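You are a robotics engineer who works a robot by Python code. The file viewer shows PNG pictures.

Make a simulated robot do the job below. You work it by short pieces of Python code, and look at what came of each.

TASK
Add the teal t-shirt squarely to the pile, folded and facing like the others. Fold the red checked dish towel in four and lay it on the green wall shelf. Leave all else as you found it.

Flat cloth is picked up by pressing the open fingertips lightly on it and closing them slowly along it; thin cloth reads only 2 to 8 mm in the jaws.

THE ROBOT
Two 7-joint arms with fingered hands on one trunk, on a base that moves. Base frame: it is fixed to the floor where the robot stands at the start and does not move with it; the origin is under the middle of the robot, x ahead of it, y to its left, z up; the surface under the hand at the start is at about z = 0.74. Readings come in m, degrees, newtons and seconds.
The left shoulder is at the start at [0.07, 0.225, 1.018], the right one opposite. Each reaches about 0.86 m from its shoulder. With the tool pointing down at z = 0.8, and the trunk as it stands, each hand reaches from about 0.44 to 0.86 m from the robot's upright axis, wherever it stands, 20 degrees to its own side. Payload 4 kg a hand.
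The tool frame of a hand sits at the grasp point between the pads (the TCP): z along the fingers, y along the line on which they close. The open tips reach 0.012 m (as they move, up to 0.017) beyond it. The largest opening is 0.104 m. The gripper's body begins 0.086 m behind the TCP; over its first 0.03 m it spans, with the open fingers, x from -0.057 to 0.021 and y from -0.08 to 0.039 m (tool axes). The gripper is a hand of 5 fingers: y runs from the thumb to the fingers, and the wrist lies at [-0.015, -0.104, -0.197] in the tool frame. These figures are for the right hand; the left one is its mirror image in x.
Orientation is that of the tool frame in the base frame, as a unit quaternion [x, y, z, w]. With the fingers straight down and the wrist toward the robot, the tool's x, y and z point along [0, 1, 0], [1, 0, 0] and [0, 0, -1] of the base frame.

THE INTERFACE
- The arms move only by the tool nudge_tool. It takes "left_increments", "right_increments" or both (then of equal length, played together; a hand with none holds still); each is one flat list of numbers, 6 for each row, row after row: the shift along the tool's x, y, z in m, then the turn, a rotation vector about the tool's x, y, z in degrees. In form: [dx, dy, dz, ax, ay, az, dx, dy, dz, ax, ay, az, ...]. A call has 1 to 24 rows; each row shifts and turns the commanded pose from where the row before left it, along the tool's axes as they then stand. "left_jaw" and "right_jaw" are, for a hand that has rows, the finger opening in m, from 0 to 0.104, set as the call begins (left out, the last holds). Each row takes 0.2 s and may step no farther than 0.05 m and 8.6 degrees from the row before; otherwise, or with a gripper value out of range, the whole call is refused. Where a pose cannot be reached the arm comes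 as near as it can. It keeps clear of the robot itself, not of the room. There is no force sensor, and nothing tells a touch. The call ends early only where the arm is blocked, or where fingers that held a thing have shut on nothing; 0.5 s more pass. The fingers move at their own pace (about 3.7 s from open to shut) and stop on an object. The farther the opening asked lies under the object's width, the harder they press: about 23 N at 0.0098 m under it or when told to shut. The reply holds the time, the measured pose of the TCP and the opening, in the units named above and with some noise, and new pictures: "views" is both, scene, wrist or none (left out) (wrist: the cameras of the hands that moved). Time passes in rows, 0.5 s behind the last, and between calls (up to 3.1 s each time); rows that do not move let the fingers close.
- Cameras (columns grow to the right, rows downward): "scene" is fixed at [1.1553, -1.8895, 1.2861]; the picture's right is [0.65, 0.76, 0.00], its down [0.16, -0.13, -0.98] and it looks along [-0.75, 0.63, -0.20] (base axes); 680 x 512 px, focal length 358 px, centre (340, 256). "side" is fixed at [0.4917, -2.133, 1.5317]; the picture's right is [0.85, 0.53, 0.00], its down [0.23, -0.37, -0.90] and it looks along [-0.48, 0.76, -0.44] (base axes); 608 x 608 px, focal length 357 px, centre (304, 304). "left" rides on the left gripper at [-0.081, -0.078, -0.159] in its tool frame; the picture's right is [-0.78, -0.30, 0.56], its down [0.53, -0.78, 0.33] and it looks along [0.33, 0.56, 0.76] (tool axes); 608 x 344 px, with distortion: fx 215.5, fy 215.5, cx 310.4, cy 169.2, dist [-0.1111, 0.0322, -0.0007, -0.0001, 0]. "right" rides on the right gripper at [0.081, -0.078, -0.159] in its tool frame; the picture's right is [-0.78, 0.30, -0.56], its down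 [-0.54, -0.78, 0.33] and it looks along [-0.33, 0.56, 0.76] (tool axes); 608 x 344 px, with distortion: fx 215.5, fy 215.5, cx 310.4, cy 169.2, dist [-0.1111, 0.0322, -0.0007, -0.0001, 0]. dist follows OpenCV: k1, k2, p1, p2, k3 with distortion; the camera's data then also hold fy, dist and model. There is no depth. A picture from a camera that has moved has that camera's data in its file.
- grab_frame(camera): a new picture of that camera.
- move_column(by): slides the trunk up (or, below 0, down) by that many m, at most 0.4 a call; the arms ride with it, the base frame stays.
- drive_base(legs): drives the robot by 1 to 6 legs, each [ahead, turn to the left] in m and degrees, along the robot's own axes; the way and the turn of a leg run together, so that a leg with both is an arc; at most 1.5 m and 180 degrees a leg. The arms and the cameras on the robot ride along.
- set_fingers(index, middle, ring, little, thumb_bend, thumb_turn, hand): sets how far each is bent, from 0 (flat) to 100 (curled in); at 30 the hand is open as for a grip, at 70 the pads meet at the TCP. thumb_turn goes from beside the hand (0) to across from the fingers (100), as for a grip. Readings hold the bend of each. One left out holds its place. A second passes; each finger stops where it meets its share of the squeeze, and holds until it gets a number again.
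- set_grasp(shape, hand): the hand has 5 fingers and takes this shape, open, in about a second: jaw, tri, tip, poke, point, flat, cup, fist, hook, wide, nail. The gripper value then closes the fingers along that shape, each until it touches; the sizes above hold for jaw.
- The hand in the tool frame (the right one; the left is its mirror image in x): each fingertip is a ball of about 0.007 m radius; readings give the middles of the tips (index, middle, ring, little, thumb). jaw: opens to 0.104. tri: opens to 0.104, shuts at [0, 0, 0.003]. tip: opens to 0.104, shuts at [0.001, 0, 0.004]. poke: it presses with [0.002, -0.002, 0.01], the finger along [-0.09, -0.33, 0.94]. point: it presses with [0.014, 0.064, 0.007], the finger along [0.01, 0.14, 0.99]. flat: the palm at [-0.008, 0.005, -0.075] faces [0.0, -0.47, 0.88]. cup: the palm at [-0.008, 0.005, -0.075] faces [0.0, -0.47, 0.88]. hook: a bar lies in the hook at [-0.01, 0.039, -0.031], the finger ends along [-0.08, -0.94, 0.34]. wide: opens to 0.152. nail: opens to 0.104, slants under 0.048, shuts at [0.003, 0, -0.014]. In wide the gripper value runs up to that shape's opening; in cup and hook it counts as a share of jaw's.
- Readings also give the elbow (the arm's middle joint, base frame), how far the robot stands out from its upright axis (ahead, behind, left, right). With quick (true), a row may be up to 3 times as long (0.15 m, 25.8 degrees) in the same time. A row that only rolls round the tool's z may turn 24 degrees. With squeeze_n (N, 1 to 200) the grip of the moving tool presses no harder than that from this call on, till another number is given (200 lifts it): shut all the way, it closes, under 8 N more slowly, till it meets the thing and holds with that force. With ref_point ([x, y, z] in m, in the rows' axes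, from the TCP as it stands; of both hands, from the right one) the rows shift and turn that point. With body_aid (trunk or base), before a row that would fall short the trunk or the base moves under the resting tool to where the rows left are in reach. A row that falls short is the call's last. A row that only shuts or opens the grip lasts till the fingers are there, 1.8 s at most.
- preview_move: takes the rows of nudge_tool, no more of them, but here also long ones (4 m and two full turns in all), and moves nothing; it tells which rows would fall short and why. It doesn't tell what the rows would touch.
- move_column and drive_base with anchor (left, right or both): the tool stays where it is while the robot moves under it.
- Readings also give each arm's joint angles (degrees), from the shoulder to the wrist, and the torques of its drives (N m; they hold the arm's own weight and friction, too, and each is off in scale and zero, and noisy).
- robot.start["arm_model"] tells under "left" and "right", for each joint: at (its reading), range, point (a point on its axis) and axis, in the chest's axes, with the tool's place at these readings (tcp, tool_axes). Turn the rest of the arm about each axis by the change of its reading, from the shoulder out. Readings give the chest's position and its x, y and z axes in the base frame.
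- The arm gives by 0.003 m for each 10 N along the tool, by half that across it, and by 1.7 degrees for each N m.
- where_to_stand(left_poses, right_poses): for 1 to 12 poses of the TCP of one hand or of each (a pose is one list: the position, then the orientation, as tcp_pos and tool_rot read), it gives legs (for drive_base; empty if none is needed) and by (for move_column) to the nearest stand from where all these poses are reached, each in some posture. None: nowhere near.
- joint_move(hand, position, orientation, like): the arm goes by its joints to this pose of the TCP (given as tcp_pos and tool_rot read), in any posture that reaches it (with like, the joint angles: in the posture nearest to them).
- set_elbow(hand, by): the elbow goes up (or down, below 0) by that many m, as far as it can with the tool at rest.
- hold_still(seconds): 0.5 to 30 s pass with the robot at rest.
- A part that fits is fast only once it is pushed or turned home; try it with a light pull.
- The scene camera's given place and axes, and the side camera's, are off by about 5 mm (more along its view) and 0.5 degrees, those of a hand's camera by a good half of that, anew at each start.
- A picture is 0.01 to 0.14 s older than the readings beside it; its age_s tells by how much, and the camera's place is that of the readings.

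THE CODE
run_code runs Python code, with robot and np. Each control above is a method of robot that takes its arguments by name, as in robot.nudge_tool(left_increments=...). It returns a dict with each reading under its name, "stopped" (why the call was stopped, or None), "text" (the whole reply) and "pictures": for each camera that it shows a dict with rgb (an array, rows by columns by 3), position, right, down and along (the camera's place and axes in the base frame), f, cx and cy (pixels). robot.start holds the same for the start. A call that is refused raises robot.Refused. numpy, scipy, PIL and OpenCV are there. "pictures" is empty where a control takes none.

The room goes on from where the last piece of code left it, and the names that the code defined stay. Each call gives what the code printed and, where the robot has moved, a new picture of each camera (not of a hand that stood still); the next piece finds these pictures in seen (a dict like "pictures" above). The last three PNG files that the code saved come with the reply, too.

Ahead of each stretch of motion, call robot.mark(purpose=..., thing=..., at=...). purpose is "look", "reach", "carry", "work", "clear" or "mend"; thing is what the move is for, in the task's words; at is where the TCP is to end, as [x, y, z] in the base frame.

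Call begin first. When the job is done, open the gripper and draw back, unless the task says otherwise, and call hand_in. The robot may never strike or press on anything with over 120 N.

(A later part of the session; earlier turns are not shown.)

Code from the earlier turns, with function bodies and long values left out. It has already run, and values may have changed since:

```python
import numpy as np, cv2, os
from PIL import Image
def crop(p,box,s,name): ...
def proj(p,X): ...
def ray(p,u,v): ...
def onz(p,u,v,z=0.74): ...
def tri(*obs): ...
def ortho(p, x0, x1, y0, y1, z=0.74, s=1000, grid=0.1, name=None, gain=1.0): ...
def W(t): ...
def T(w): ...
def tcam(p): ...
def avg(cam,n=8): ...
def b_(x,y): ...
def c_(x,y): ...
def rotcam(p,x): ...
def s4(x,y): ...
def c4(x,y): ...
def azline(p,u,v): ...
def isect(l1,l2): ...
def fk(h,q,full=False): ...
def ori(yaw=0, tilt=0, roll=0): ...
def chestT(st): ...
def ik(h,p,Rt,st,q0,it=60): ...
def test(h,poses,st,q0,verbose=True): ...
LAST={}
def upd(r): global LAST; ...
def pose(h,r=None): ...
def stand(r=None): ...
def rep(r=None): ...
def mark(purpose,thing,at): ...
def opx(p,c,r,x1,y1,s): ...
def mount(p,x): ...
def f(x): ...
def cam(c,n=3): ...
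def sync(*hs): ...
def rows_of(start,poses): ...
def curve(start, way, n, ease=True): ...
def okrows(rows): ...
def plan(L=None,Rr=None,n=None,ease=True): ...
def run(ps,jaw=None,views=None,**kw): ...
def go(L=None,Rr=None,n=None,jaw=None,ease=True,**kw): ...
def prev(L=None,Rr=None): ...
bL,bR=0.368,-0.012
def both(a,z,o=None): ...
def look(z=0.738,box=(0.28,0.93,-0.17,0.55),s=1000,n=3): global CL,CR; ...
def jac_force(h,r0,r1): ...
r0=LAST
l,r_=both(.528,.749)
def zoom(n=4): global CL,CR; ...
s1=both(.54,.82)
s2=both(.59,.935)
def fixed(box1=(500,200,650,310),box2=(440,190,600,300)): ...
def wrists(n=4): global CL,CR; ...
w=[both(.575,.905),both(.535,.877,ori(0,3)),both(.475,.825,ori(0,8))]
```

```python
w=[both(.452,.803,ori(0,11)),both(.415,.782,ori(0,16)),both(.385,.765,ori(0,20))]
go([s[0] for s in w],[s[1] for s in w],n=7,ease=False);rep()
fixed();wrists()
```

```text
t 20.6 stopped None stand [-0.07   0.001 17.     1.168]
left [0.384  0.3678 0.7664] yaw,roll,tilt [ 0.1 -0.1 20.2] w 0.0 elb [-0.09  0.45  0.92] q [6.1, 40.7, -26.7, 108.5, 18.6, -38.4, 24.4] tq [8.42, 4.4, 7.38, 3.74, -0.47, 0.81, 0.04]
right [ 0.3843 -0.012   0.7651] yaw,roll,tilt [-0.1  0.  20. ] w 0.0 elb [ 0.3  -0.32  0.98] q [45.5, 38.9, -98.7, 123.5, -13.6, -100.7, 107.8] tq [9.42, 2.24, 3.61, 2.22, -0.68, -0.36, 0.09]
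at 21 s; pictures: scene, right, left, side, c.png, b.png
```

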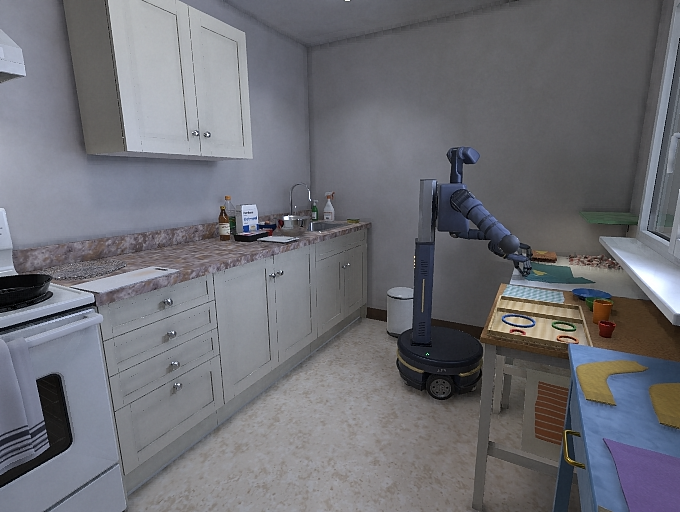

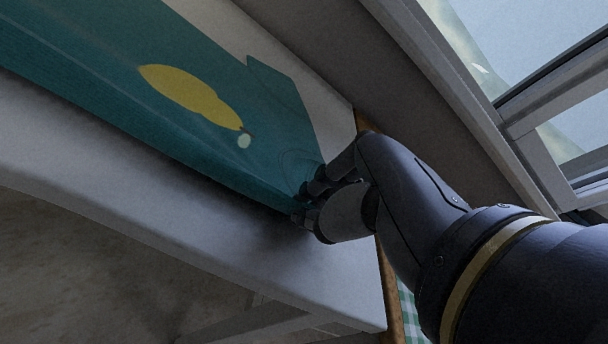

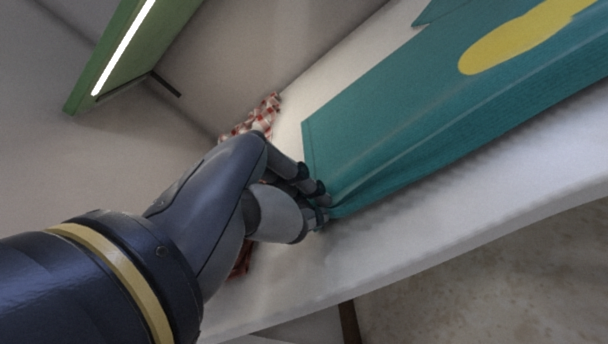

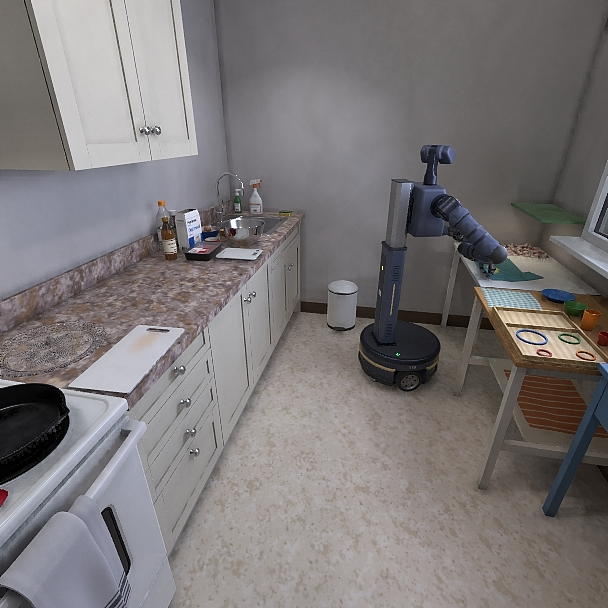

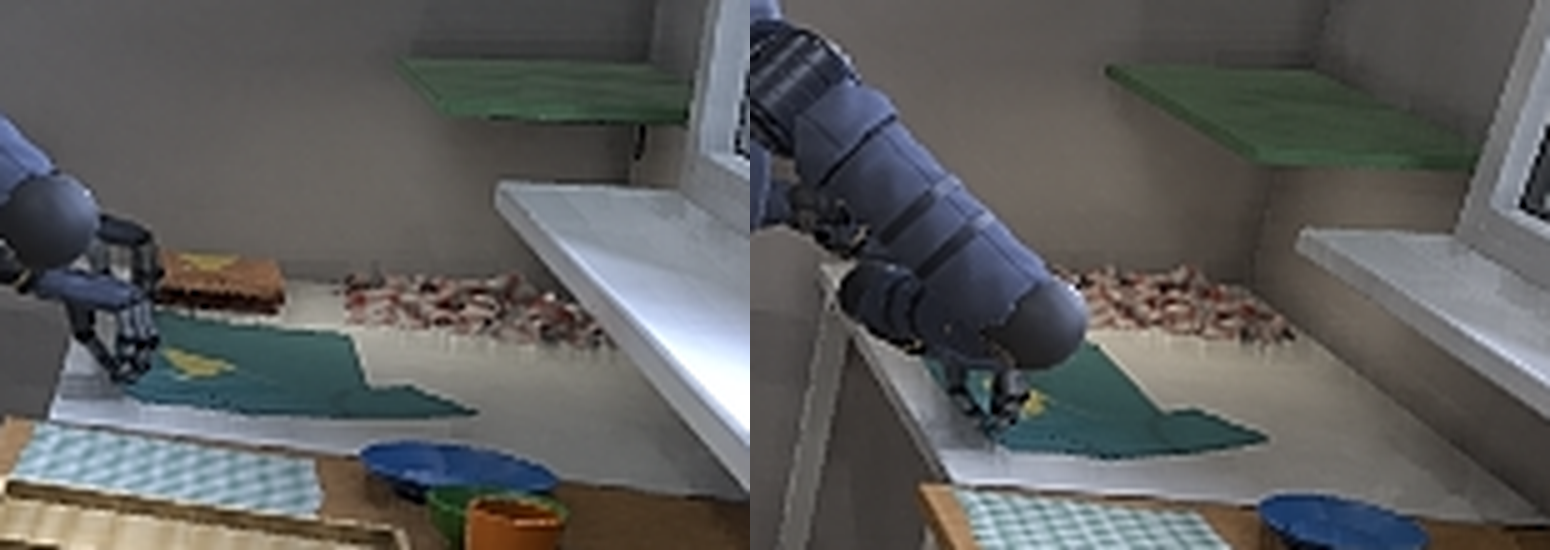

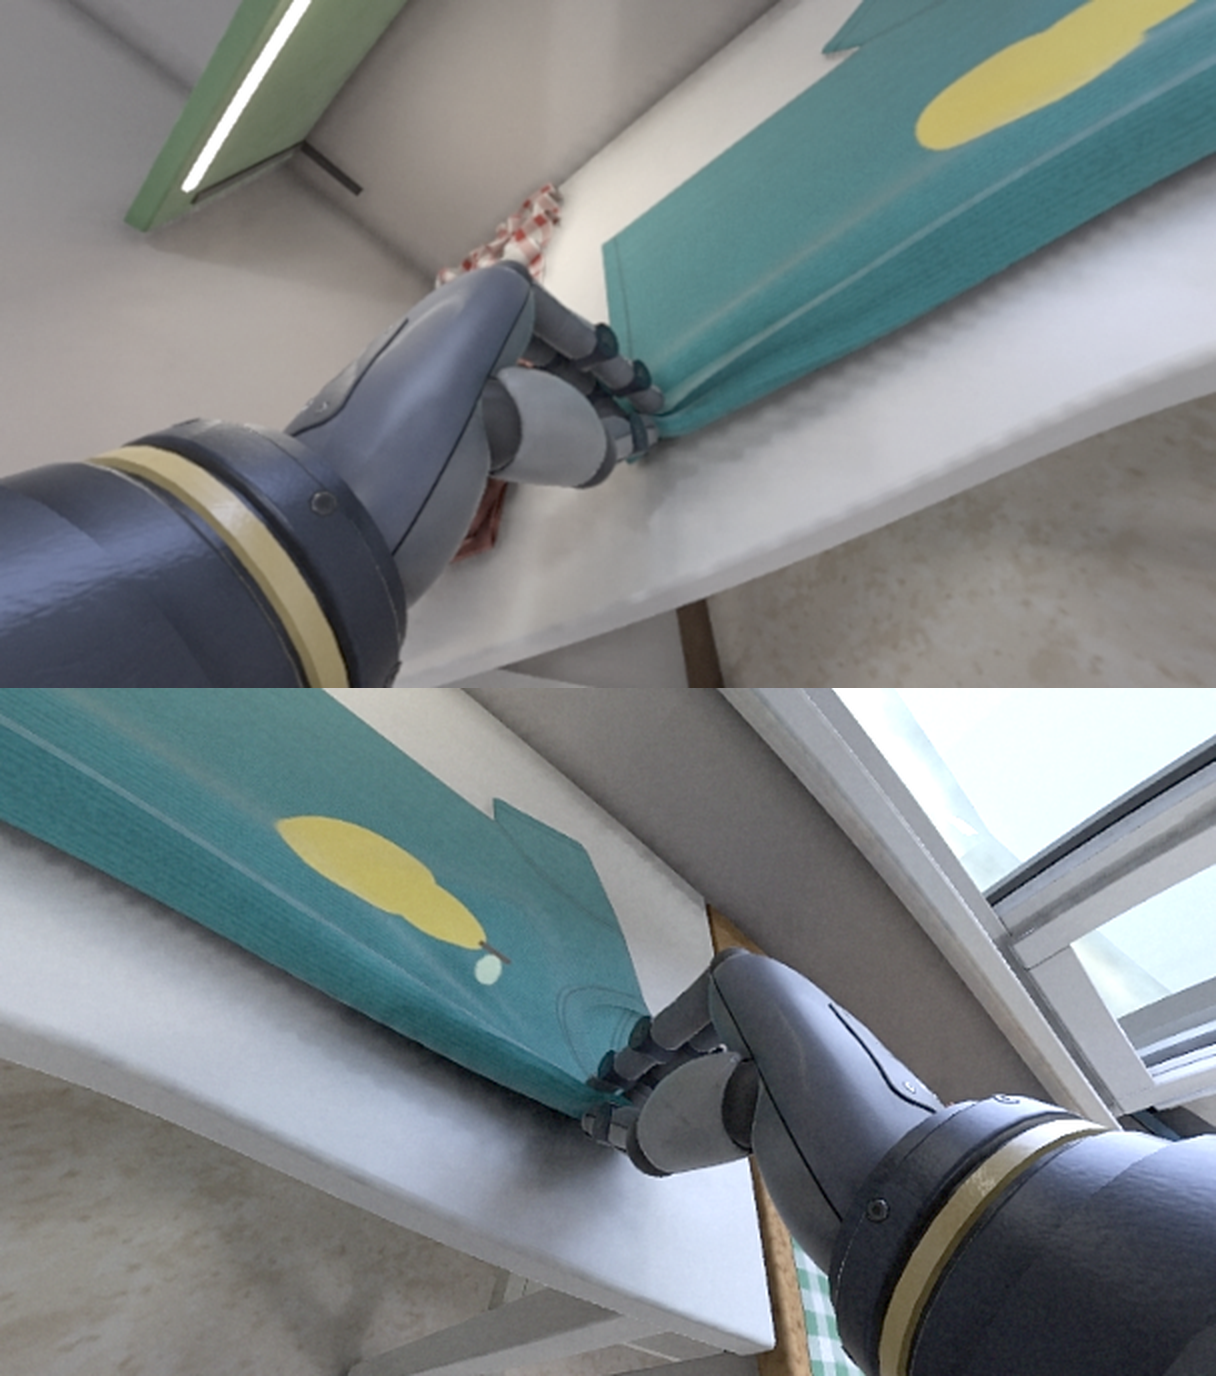

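```python
mark('clear','teal t-shirt',[0.46,bL,0.85])
w0=[both(.385,.765,ori(0,20)),both(.384,.766,ori(0,20)),both(.383,.767,ori(0,20)),both(.382,.769,ori(0,20)),both(.381,.772,ori(0,20))]
w=[both(.383,.81,ori(0,15)),both(.46,.85,ori(0,5))]
ps={h:[s[i] for s in w0]+curve(w0[-1][i],[s[i] for s in w],6) for i,h in enumerate(('left','right'))}
run(ps,jaw=0.046);rep()
look(z=0.743,box=(0.28,0.80,-0.12,0.45),s=1300);wrists();fixed()
```

```text
t 24.3 stopped None stand [-0.07   0.001 17.     1.166]
left [0.4588 0.3674 0.8511] yaw,roll,tilt [ 0.1 -0.1  5.2] w 0.0462 elb [0.05 0.46 0.95] q [35.5, 34.0, -33.6, 98.7, 35.2, -69.0, 18.0] tq [12.62, 3.06, 8.28, 3.9, -0.62, 0.95, 0.22]
right [ 0.4594 -0.0126  0.8512] yaw,roll,tilt [-0.2  0.1  5. ] w 0.044 elb [ 0.33 -0.34  1.04] q [59.4, 45.0, -80.7, 122.6, 23.1, -92.4, 91.9] tq [12.56, 2.21, 5.51, 0.7, -0.8, -0.02, 0.13]
at 24 s; pictures: scene, right, left, side, a.png, b.png, c.png
```

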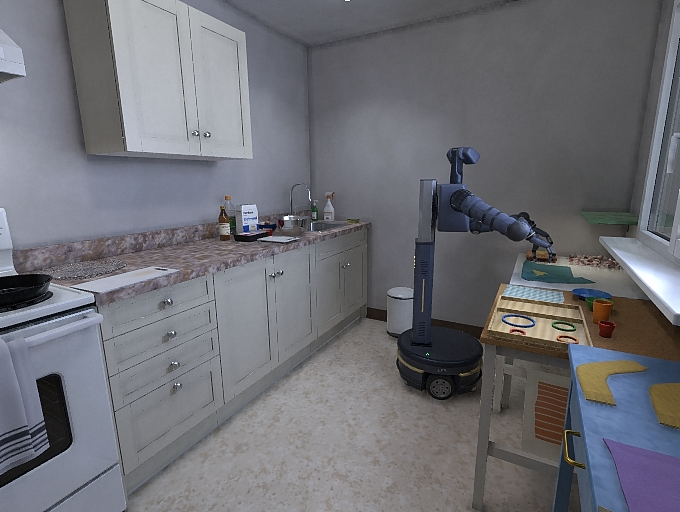

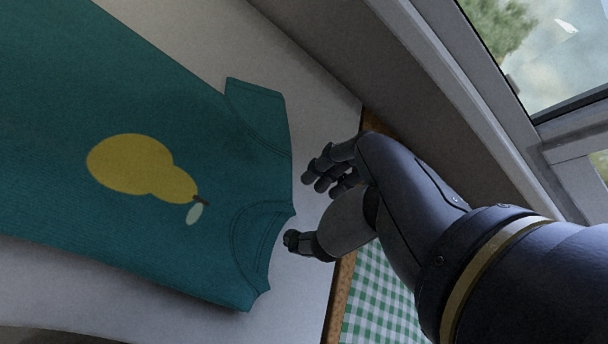

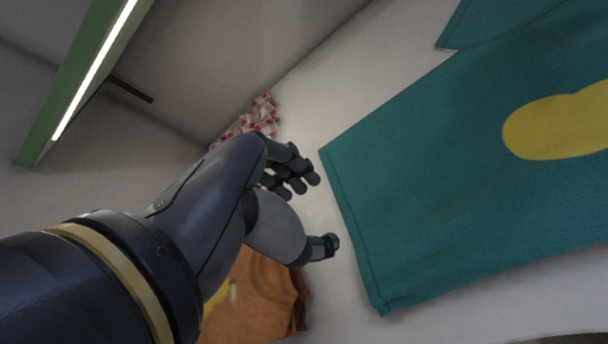

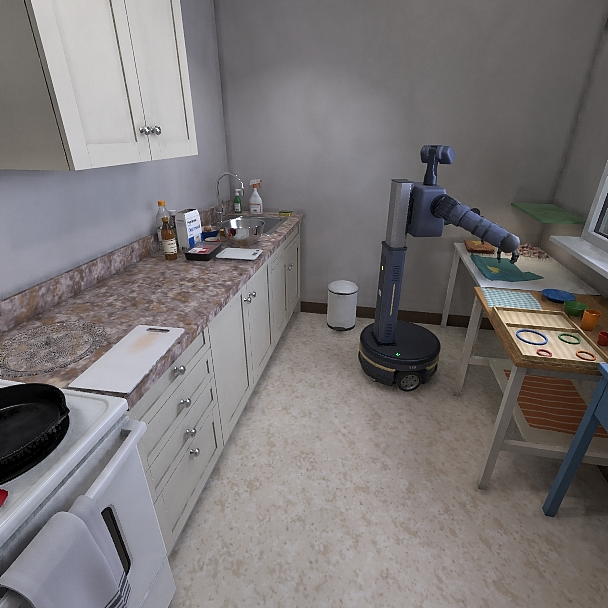

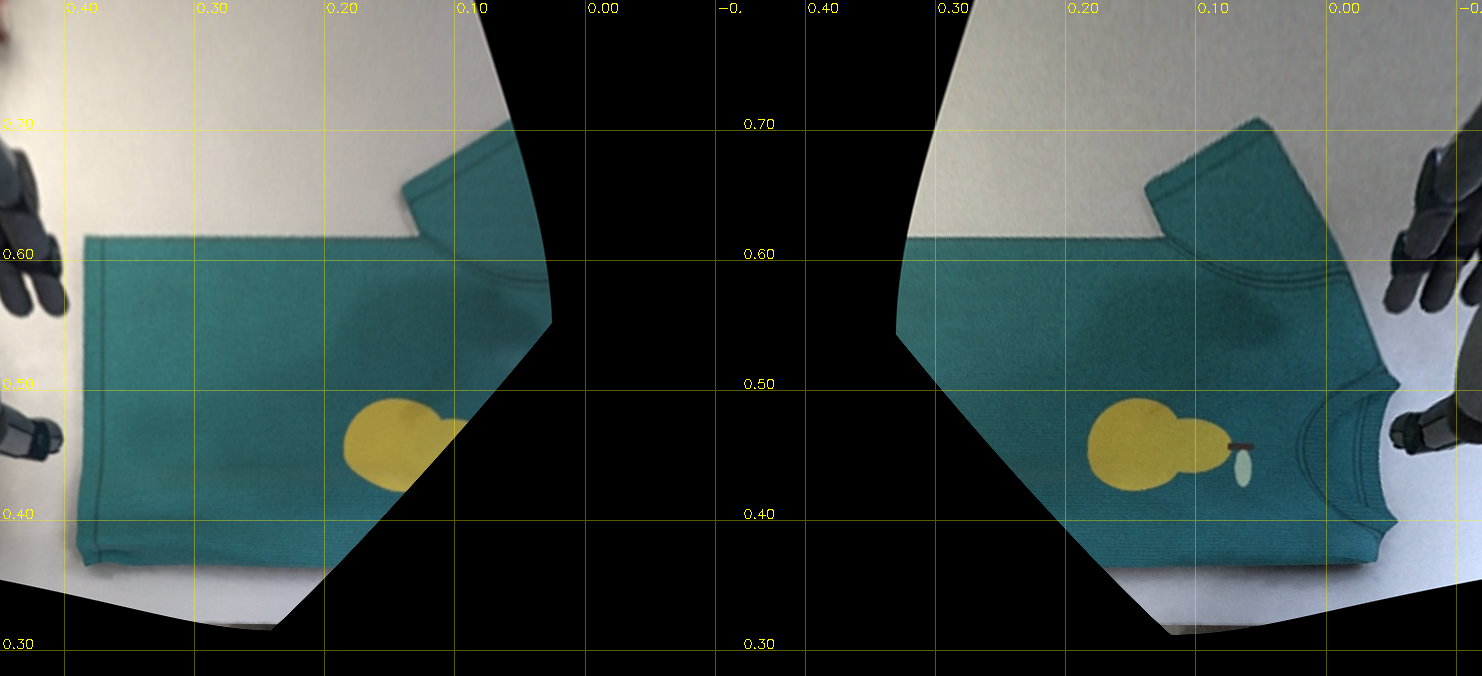

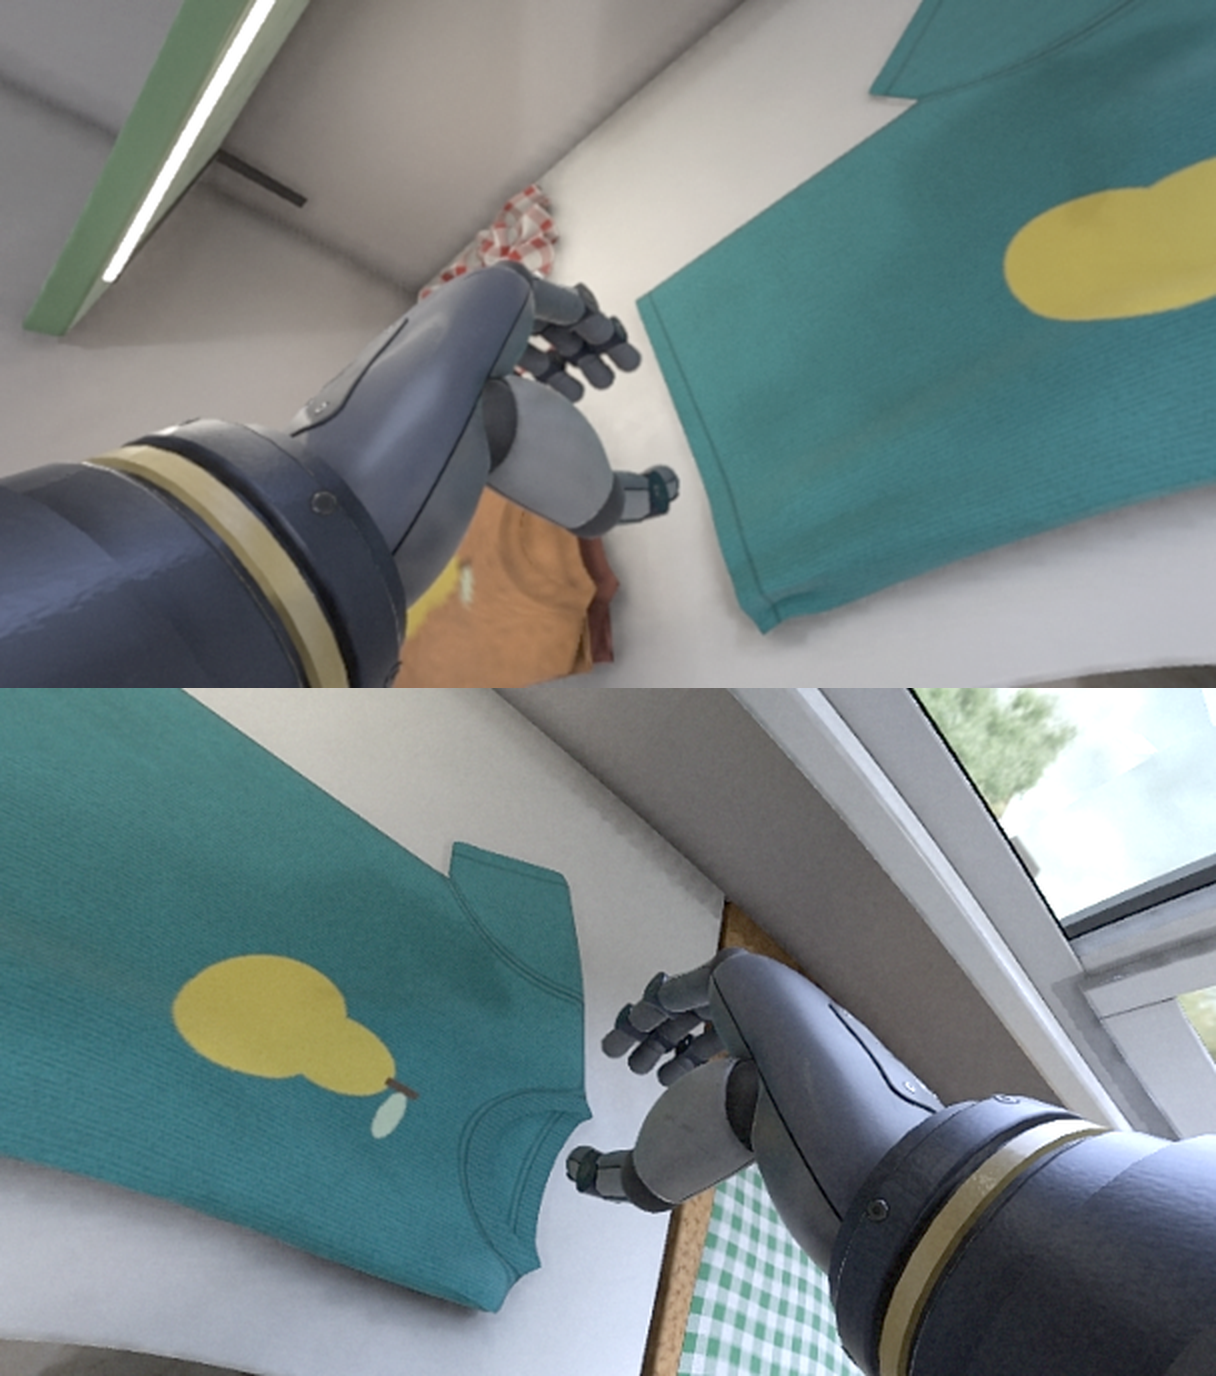

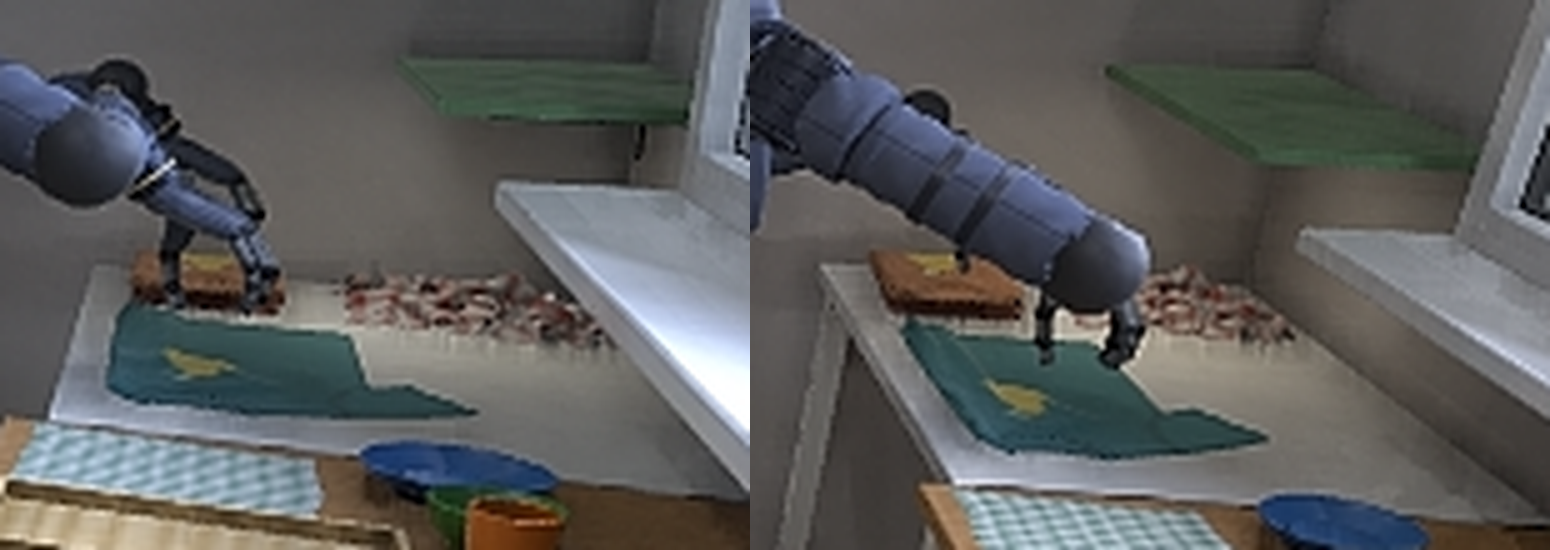

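```python
bL,bR=0.366,-0.011
seq=[both(.542,.749),both(.45,.87),both(.342,.907),both(.435,.825,ori(0,-4)),both(.52,.765,ori(0,-12))]
prev([s[0] for s in seq],[s[1] for s in seq])
mark('reach','teal t-shirt',[0.542,bL,0.749])
w=[both(.53,.795,ori(0,1)),both(.542,.765),both(.542,.749)]
go([s[0] for s in w],[s[1] for s in w],n=7);rep()
mark('work','teal t-shirt',[0.521,bL,0.749])
w=[both(.542-.021*min(1,(i+1)/8),.749) for i in range(10)]
run({'left':[s[0] for s in w],'right':[s[1] for s in w]},jaw=0.0);rep()
wrists()
```

```text
every row is in reach
t 26.2 stopped None stand [-0.07   0.001 17.     1.167]
left [0.5415 0.3653 0.7535] yaw,roll,tilt [ 0.  -0.2  0.3] w 0.0462 elb [0.13 0.4  0.95] q [44.3, 18.9, -39.0, 62.7, 34.8, -55.4, 6.4] tq [13.44, 1.16, 4.76, 3.23, -0.4, 0.25, 0.12]
right [ 0.5417 -0.0109  0.753 ] yaw,roll,tilt [0.  0.  0.3] w 0.0444 elb [ 0.33 -0.31  1.02] q [55.4, 39.2, -81.2, 95.1, 24.4, -71.4, 83.6] tq [11.6, 3.31, 3.46, 0.54, 0.05, -0.16, 0.05]
t 28.7 stopped None stand [-0.07   0.001 17.     1.167]
left [0.5223 0.3654 0.7553] yaw,roll,tilt [ 0.  -0.2  0.5] w 0.0 elb [0.11 0.41 0.94] q [41.2, 21.7, -38.5, 69.3, 34.0, -57.1, 8.5] tq [11.2, 2.02, 4.01, 2.27, -0.49, -0.19, 0.02]
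right [ 0.5205 -0.0104  0.7531] yaw,roll,tilt [0.1 0.2 0.3] w 0.0 elb [ 0.33 -0.32  1.02] q [54.7, 40.3, -82.4, 99.3, 23.0, -73.5, 86.5] tq [10.6, 3.05, 3.34, 0.0, -0.19, -0.27, 0.07]
at 29 s; pictures: scene, right, left, side, b.png
```

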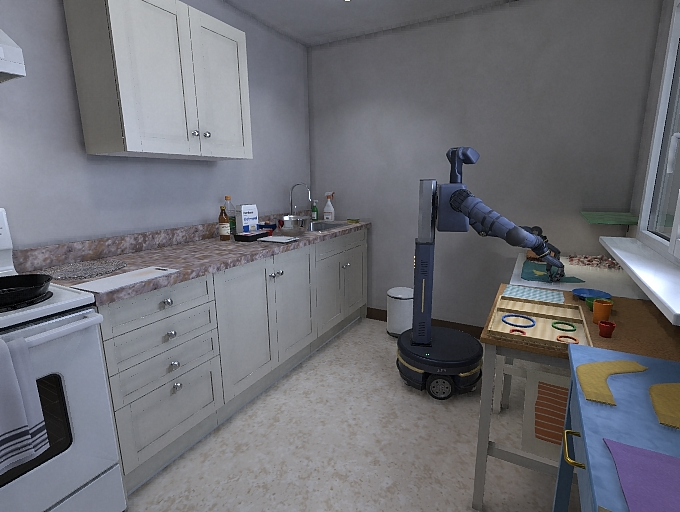

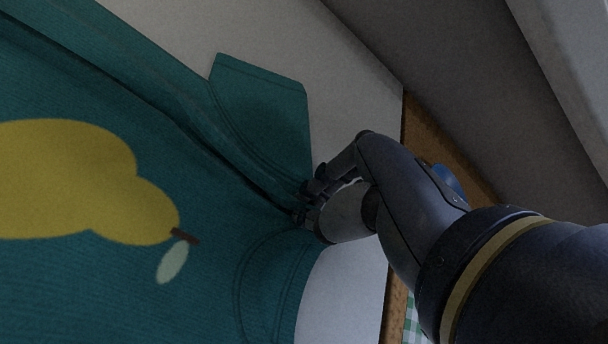

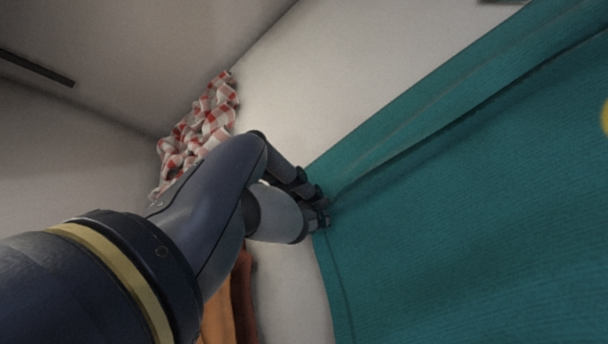

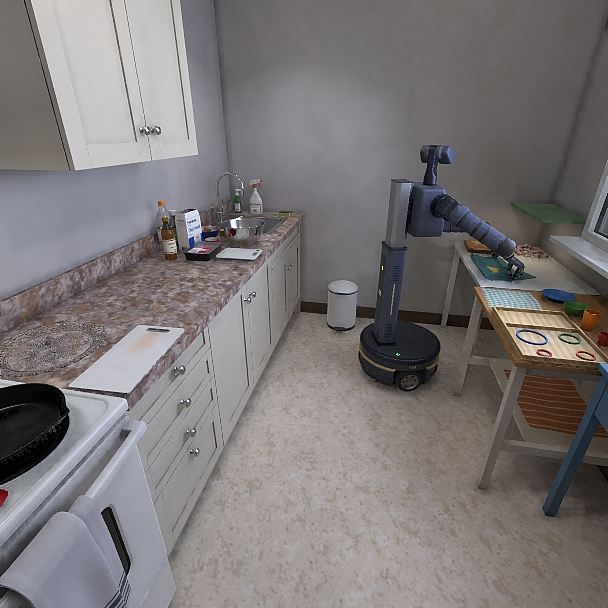

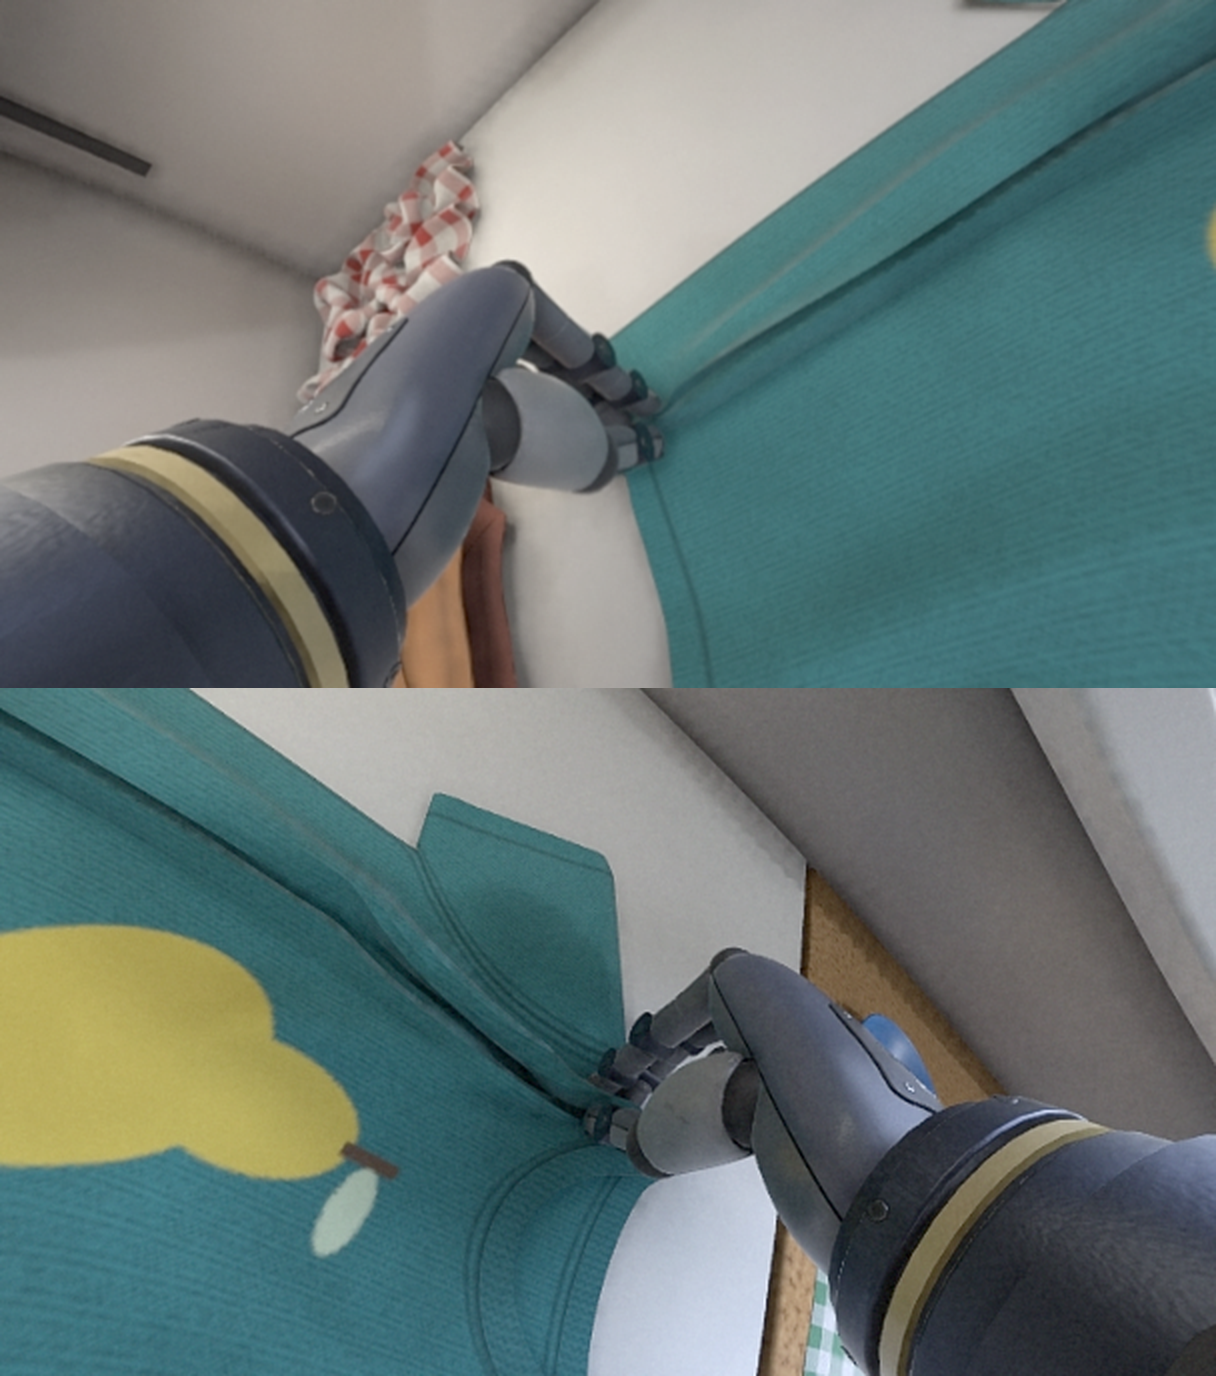

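```python
mark('work','teal t-shirt',[0.345,bL,0.907])
w=[both(.505,.795),both(.455,.855),both(.40,.893),both(.345,.907)]
go([s[0] for s in w],[s[1] for s in w],n=12);rep()
fixed();wrists()
```

```text
t 32.1 stopped None stand [-0.07   0.001 17.     1.166]
left [0.3446 0.3653 0.9078] yaw,roll,tilt [ 0.  -0.2  0.1] w 0.0 elb [-0.01  0.5   0.98] q [29.1, 47.5, -26.0, 122.5, 45.3, -83.4, 26.1] tq [10.52, 4.44, 8.6, 2.23, -0.6, 0.62, 0.07]
right [ 0.3447 -0.0119  0.9073] yaw,roll,tilt [ 0.  -0.   0.2] w 0.0 elb [ 0.36 -0.31  1.07] q [66.9, 40.8, -83.2, 141.9, 36.6, -112.1, 106.1] tq [11.58, 2.17, 4.64, 0.22, -0.45, -0.22, 0.03]
at 33 s; pictures: scene, right, left, side, c.png, b.png
```

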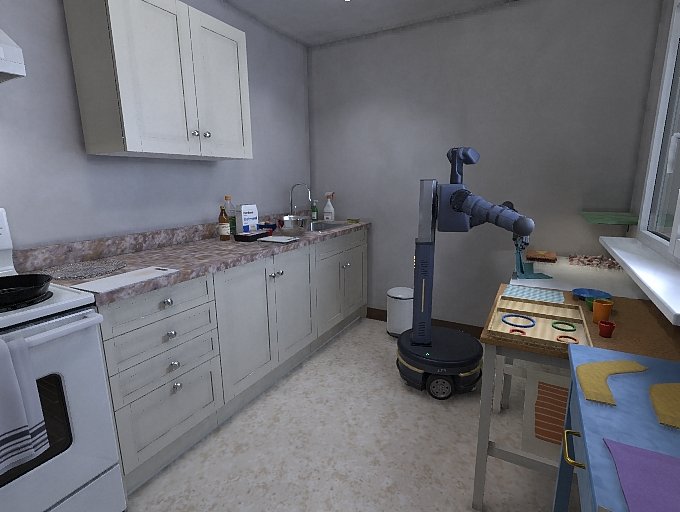

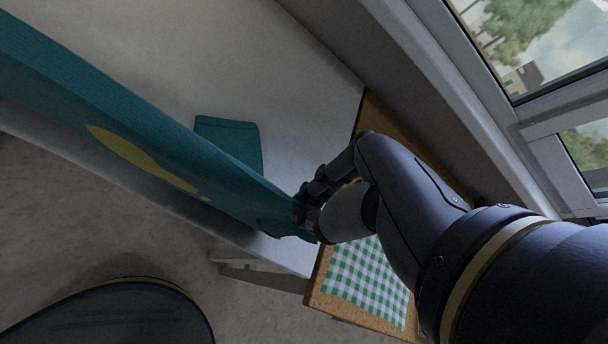

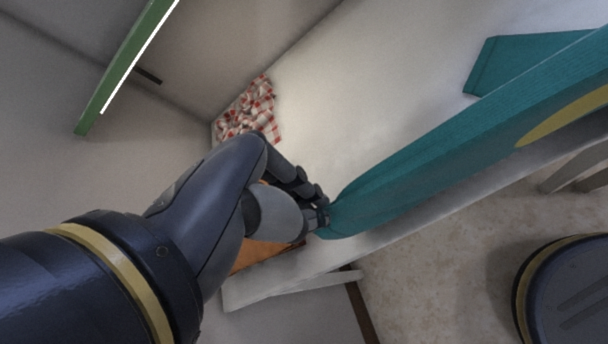

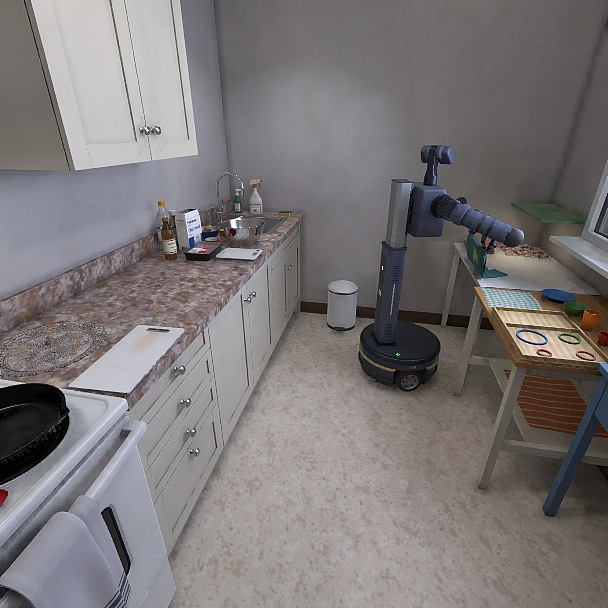

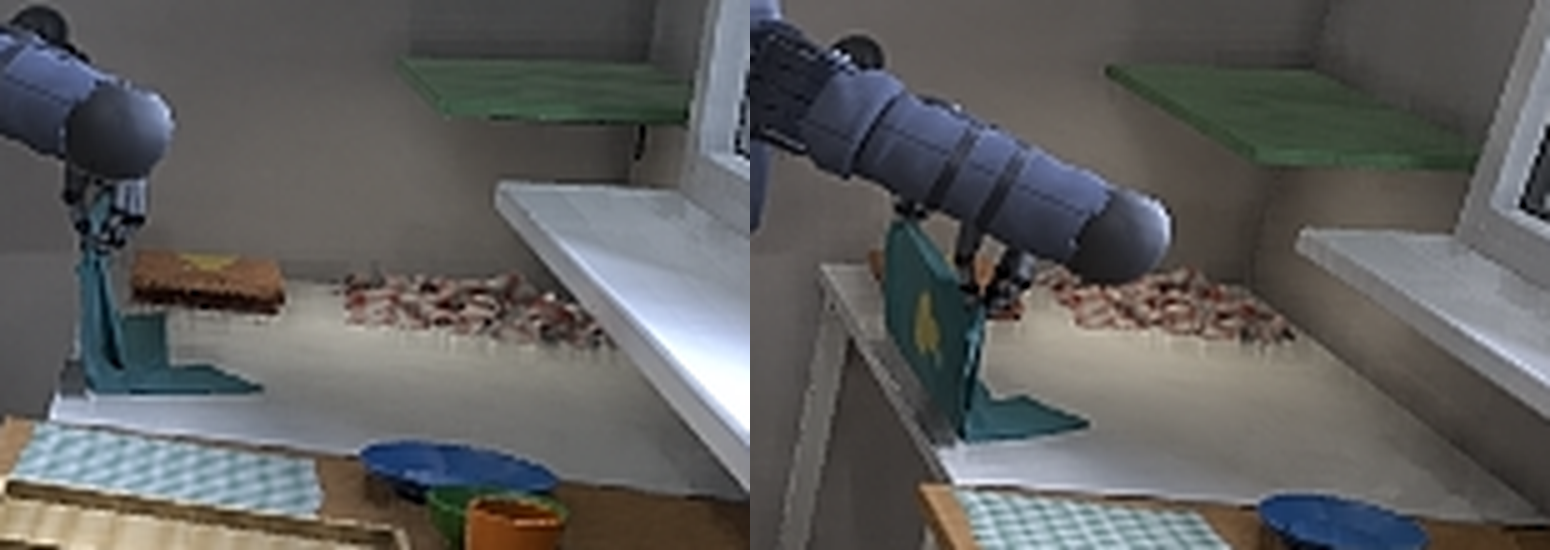

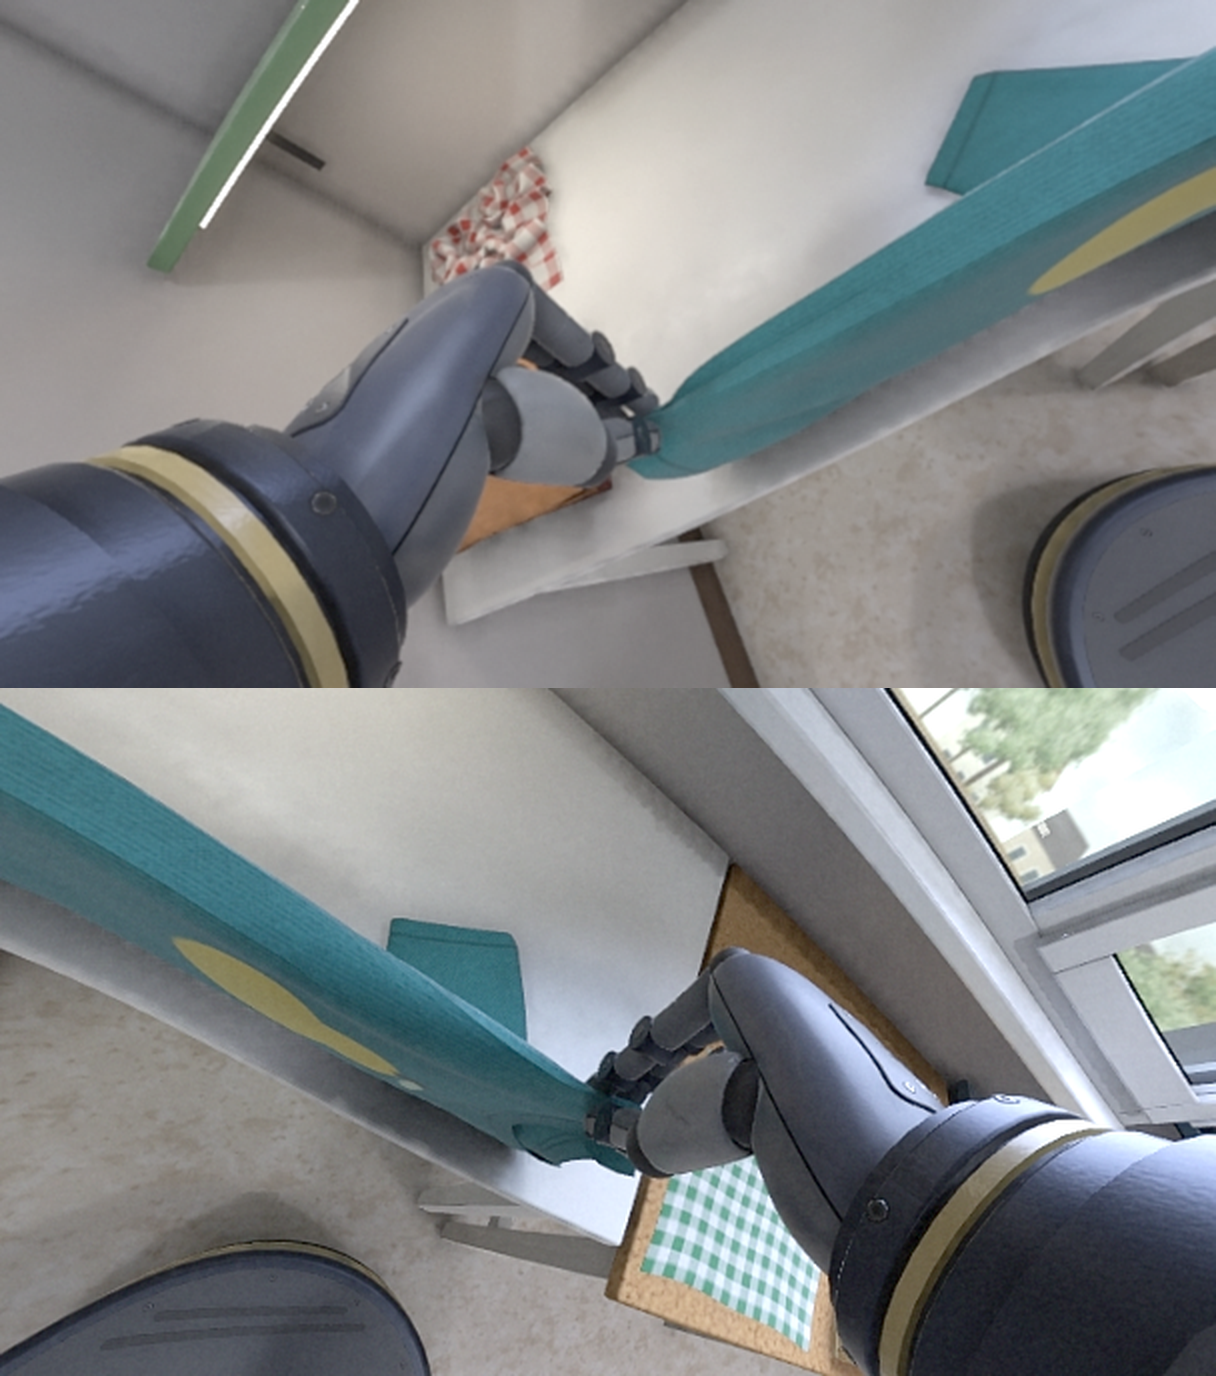

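```python
print('sleeve1 corners',onz(CR,395/2,(919-688)/2,0.743),onz(CR,513/2,(935-688)/2,0.743))
SC=cam('scene',4)
for u,v in((118,372),(168,365),(165,315),(90,388)):
    o,d=ray(SC,500+u/5-.5,200+v/5-.5);print((o+d*(0.05-o[1])/d[1]).round(3),onz(SC,500+u/5-.5,200+v/5-.5,0.743).round(3))
mark('work','teal t-shirt',[0.52,bL,0.765])
w=[both(.352,.898),both(.382,.875,ori(0,-1)),both(.436,.825,ori(0,-4))]
go([s[0] for s in w],[s[1] for s in w],n=8,ease=False);rep()
fixed();wrists()
```

```text
sleeve1 corners [0.4607 0.1421 0.743 ] [0.5168 0.058  0.743 ]
[0.376 0.05  0.744] [0.376 0.056 0.743]
[0.425 0.05  0.758] [0.426 0.115 0.743]
[0.417 0.05  0.815] [0.419 0.394 0.743]
[0.349 0.05  0.722] [ 0.351 -0.033  0.743]
t 38.8 stopped None stand [-0.07   0.001 17.     1.167]
left [0.4358 0.3657 0.8256] yaw,roll,tilt [-0.1 -0.1 -4. ] w 0.0 elb [0.05 0.46 0.95] q [36.5, 33.8, -35.6, 96.4, 38.3, -75.4, 17.1] tq [12.82, 2.59, 8.18, 3.82, -0.5, 0.68, 0.14]
right [ 0.4358 -0.0116  0.8249] yaw,roll,tilt [ 0.1  0.1 -3.9] w 0.0 elb [ 0.34 -0.34  1.06] q [65.3, 45.1, -88.8, 120.6, 33.6, -87.5, 95.6] tq [12.71, 2.62, 5.66, 0.74, -0.59, -0.26, 0.14]
at 40 s; pictures: scene, right, left, side, c.png, b.png
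```

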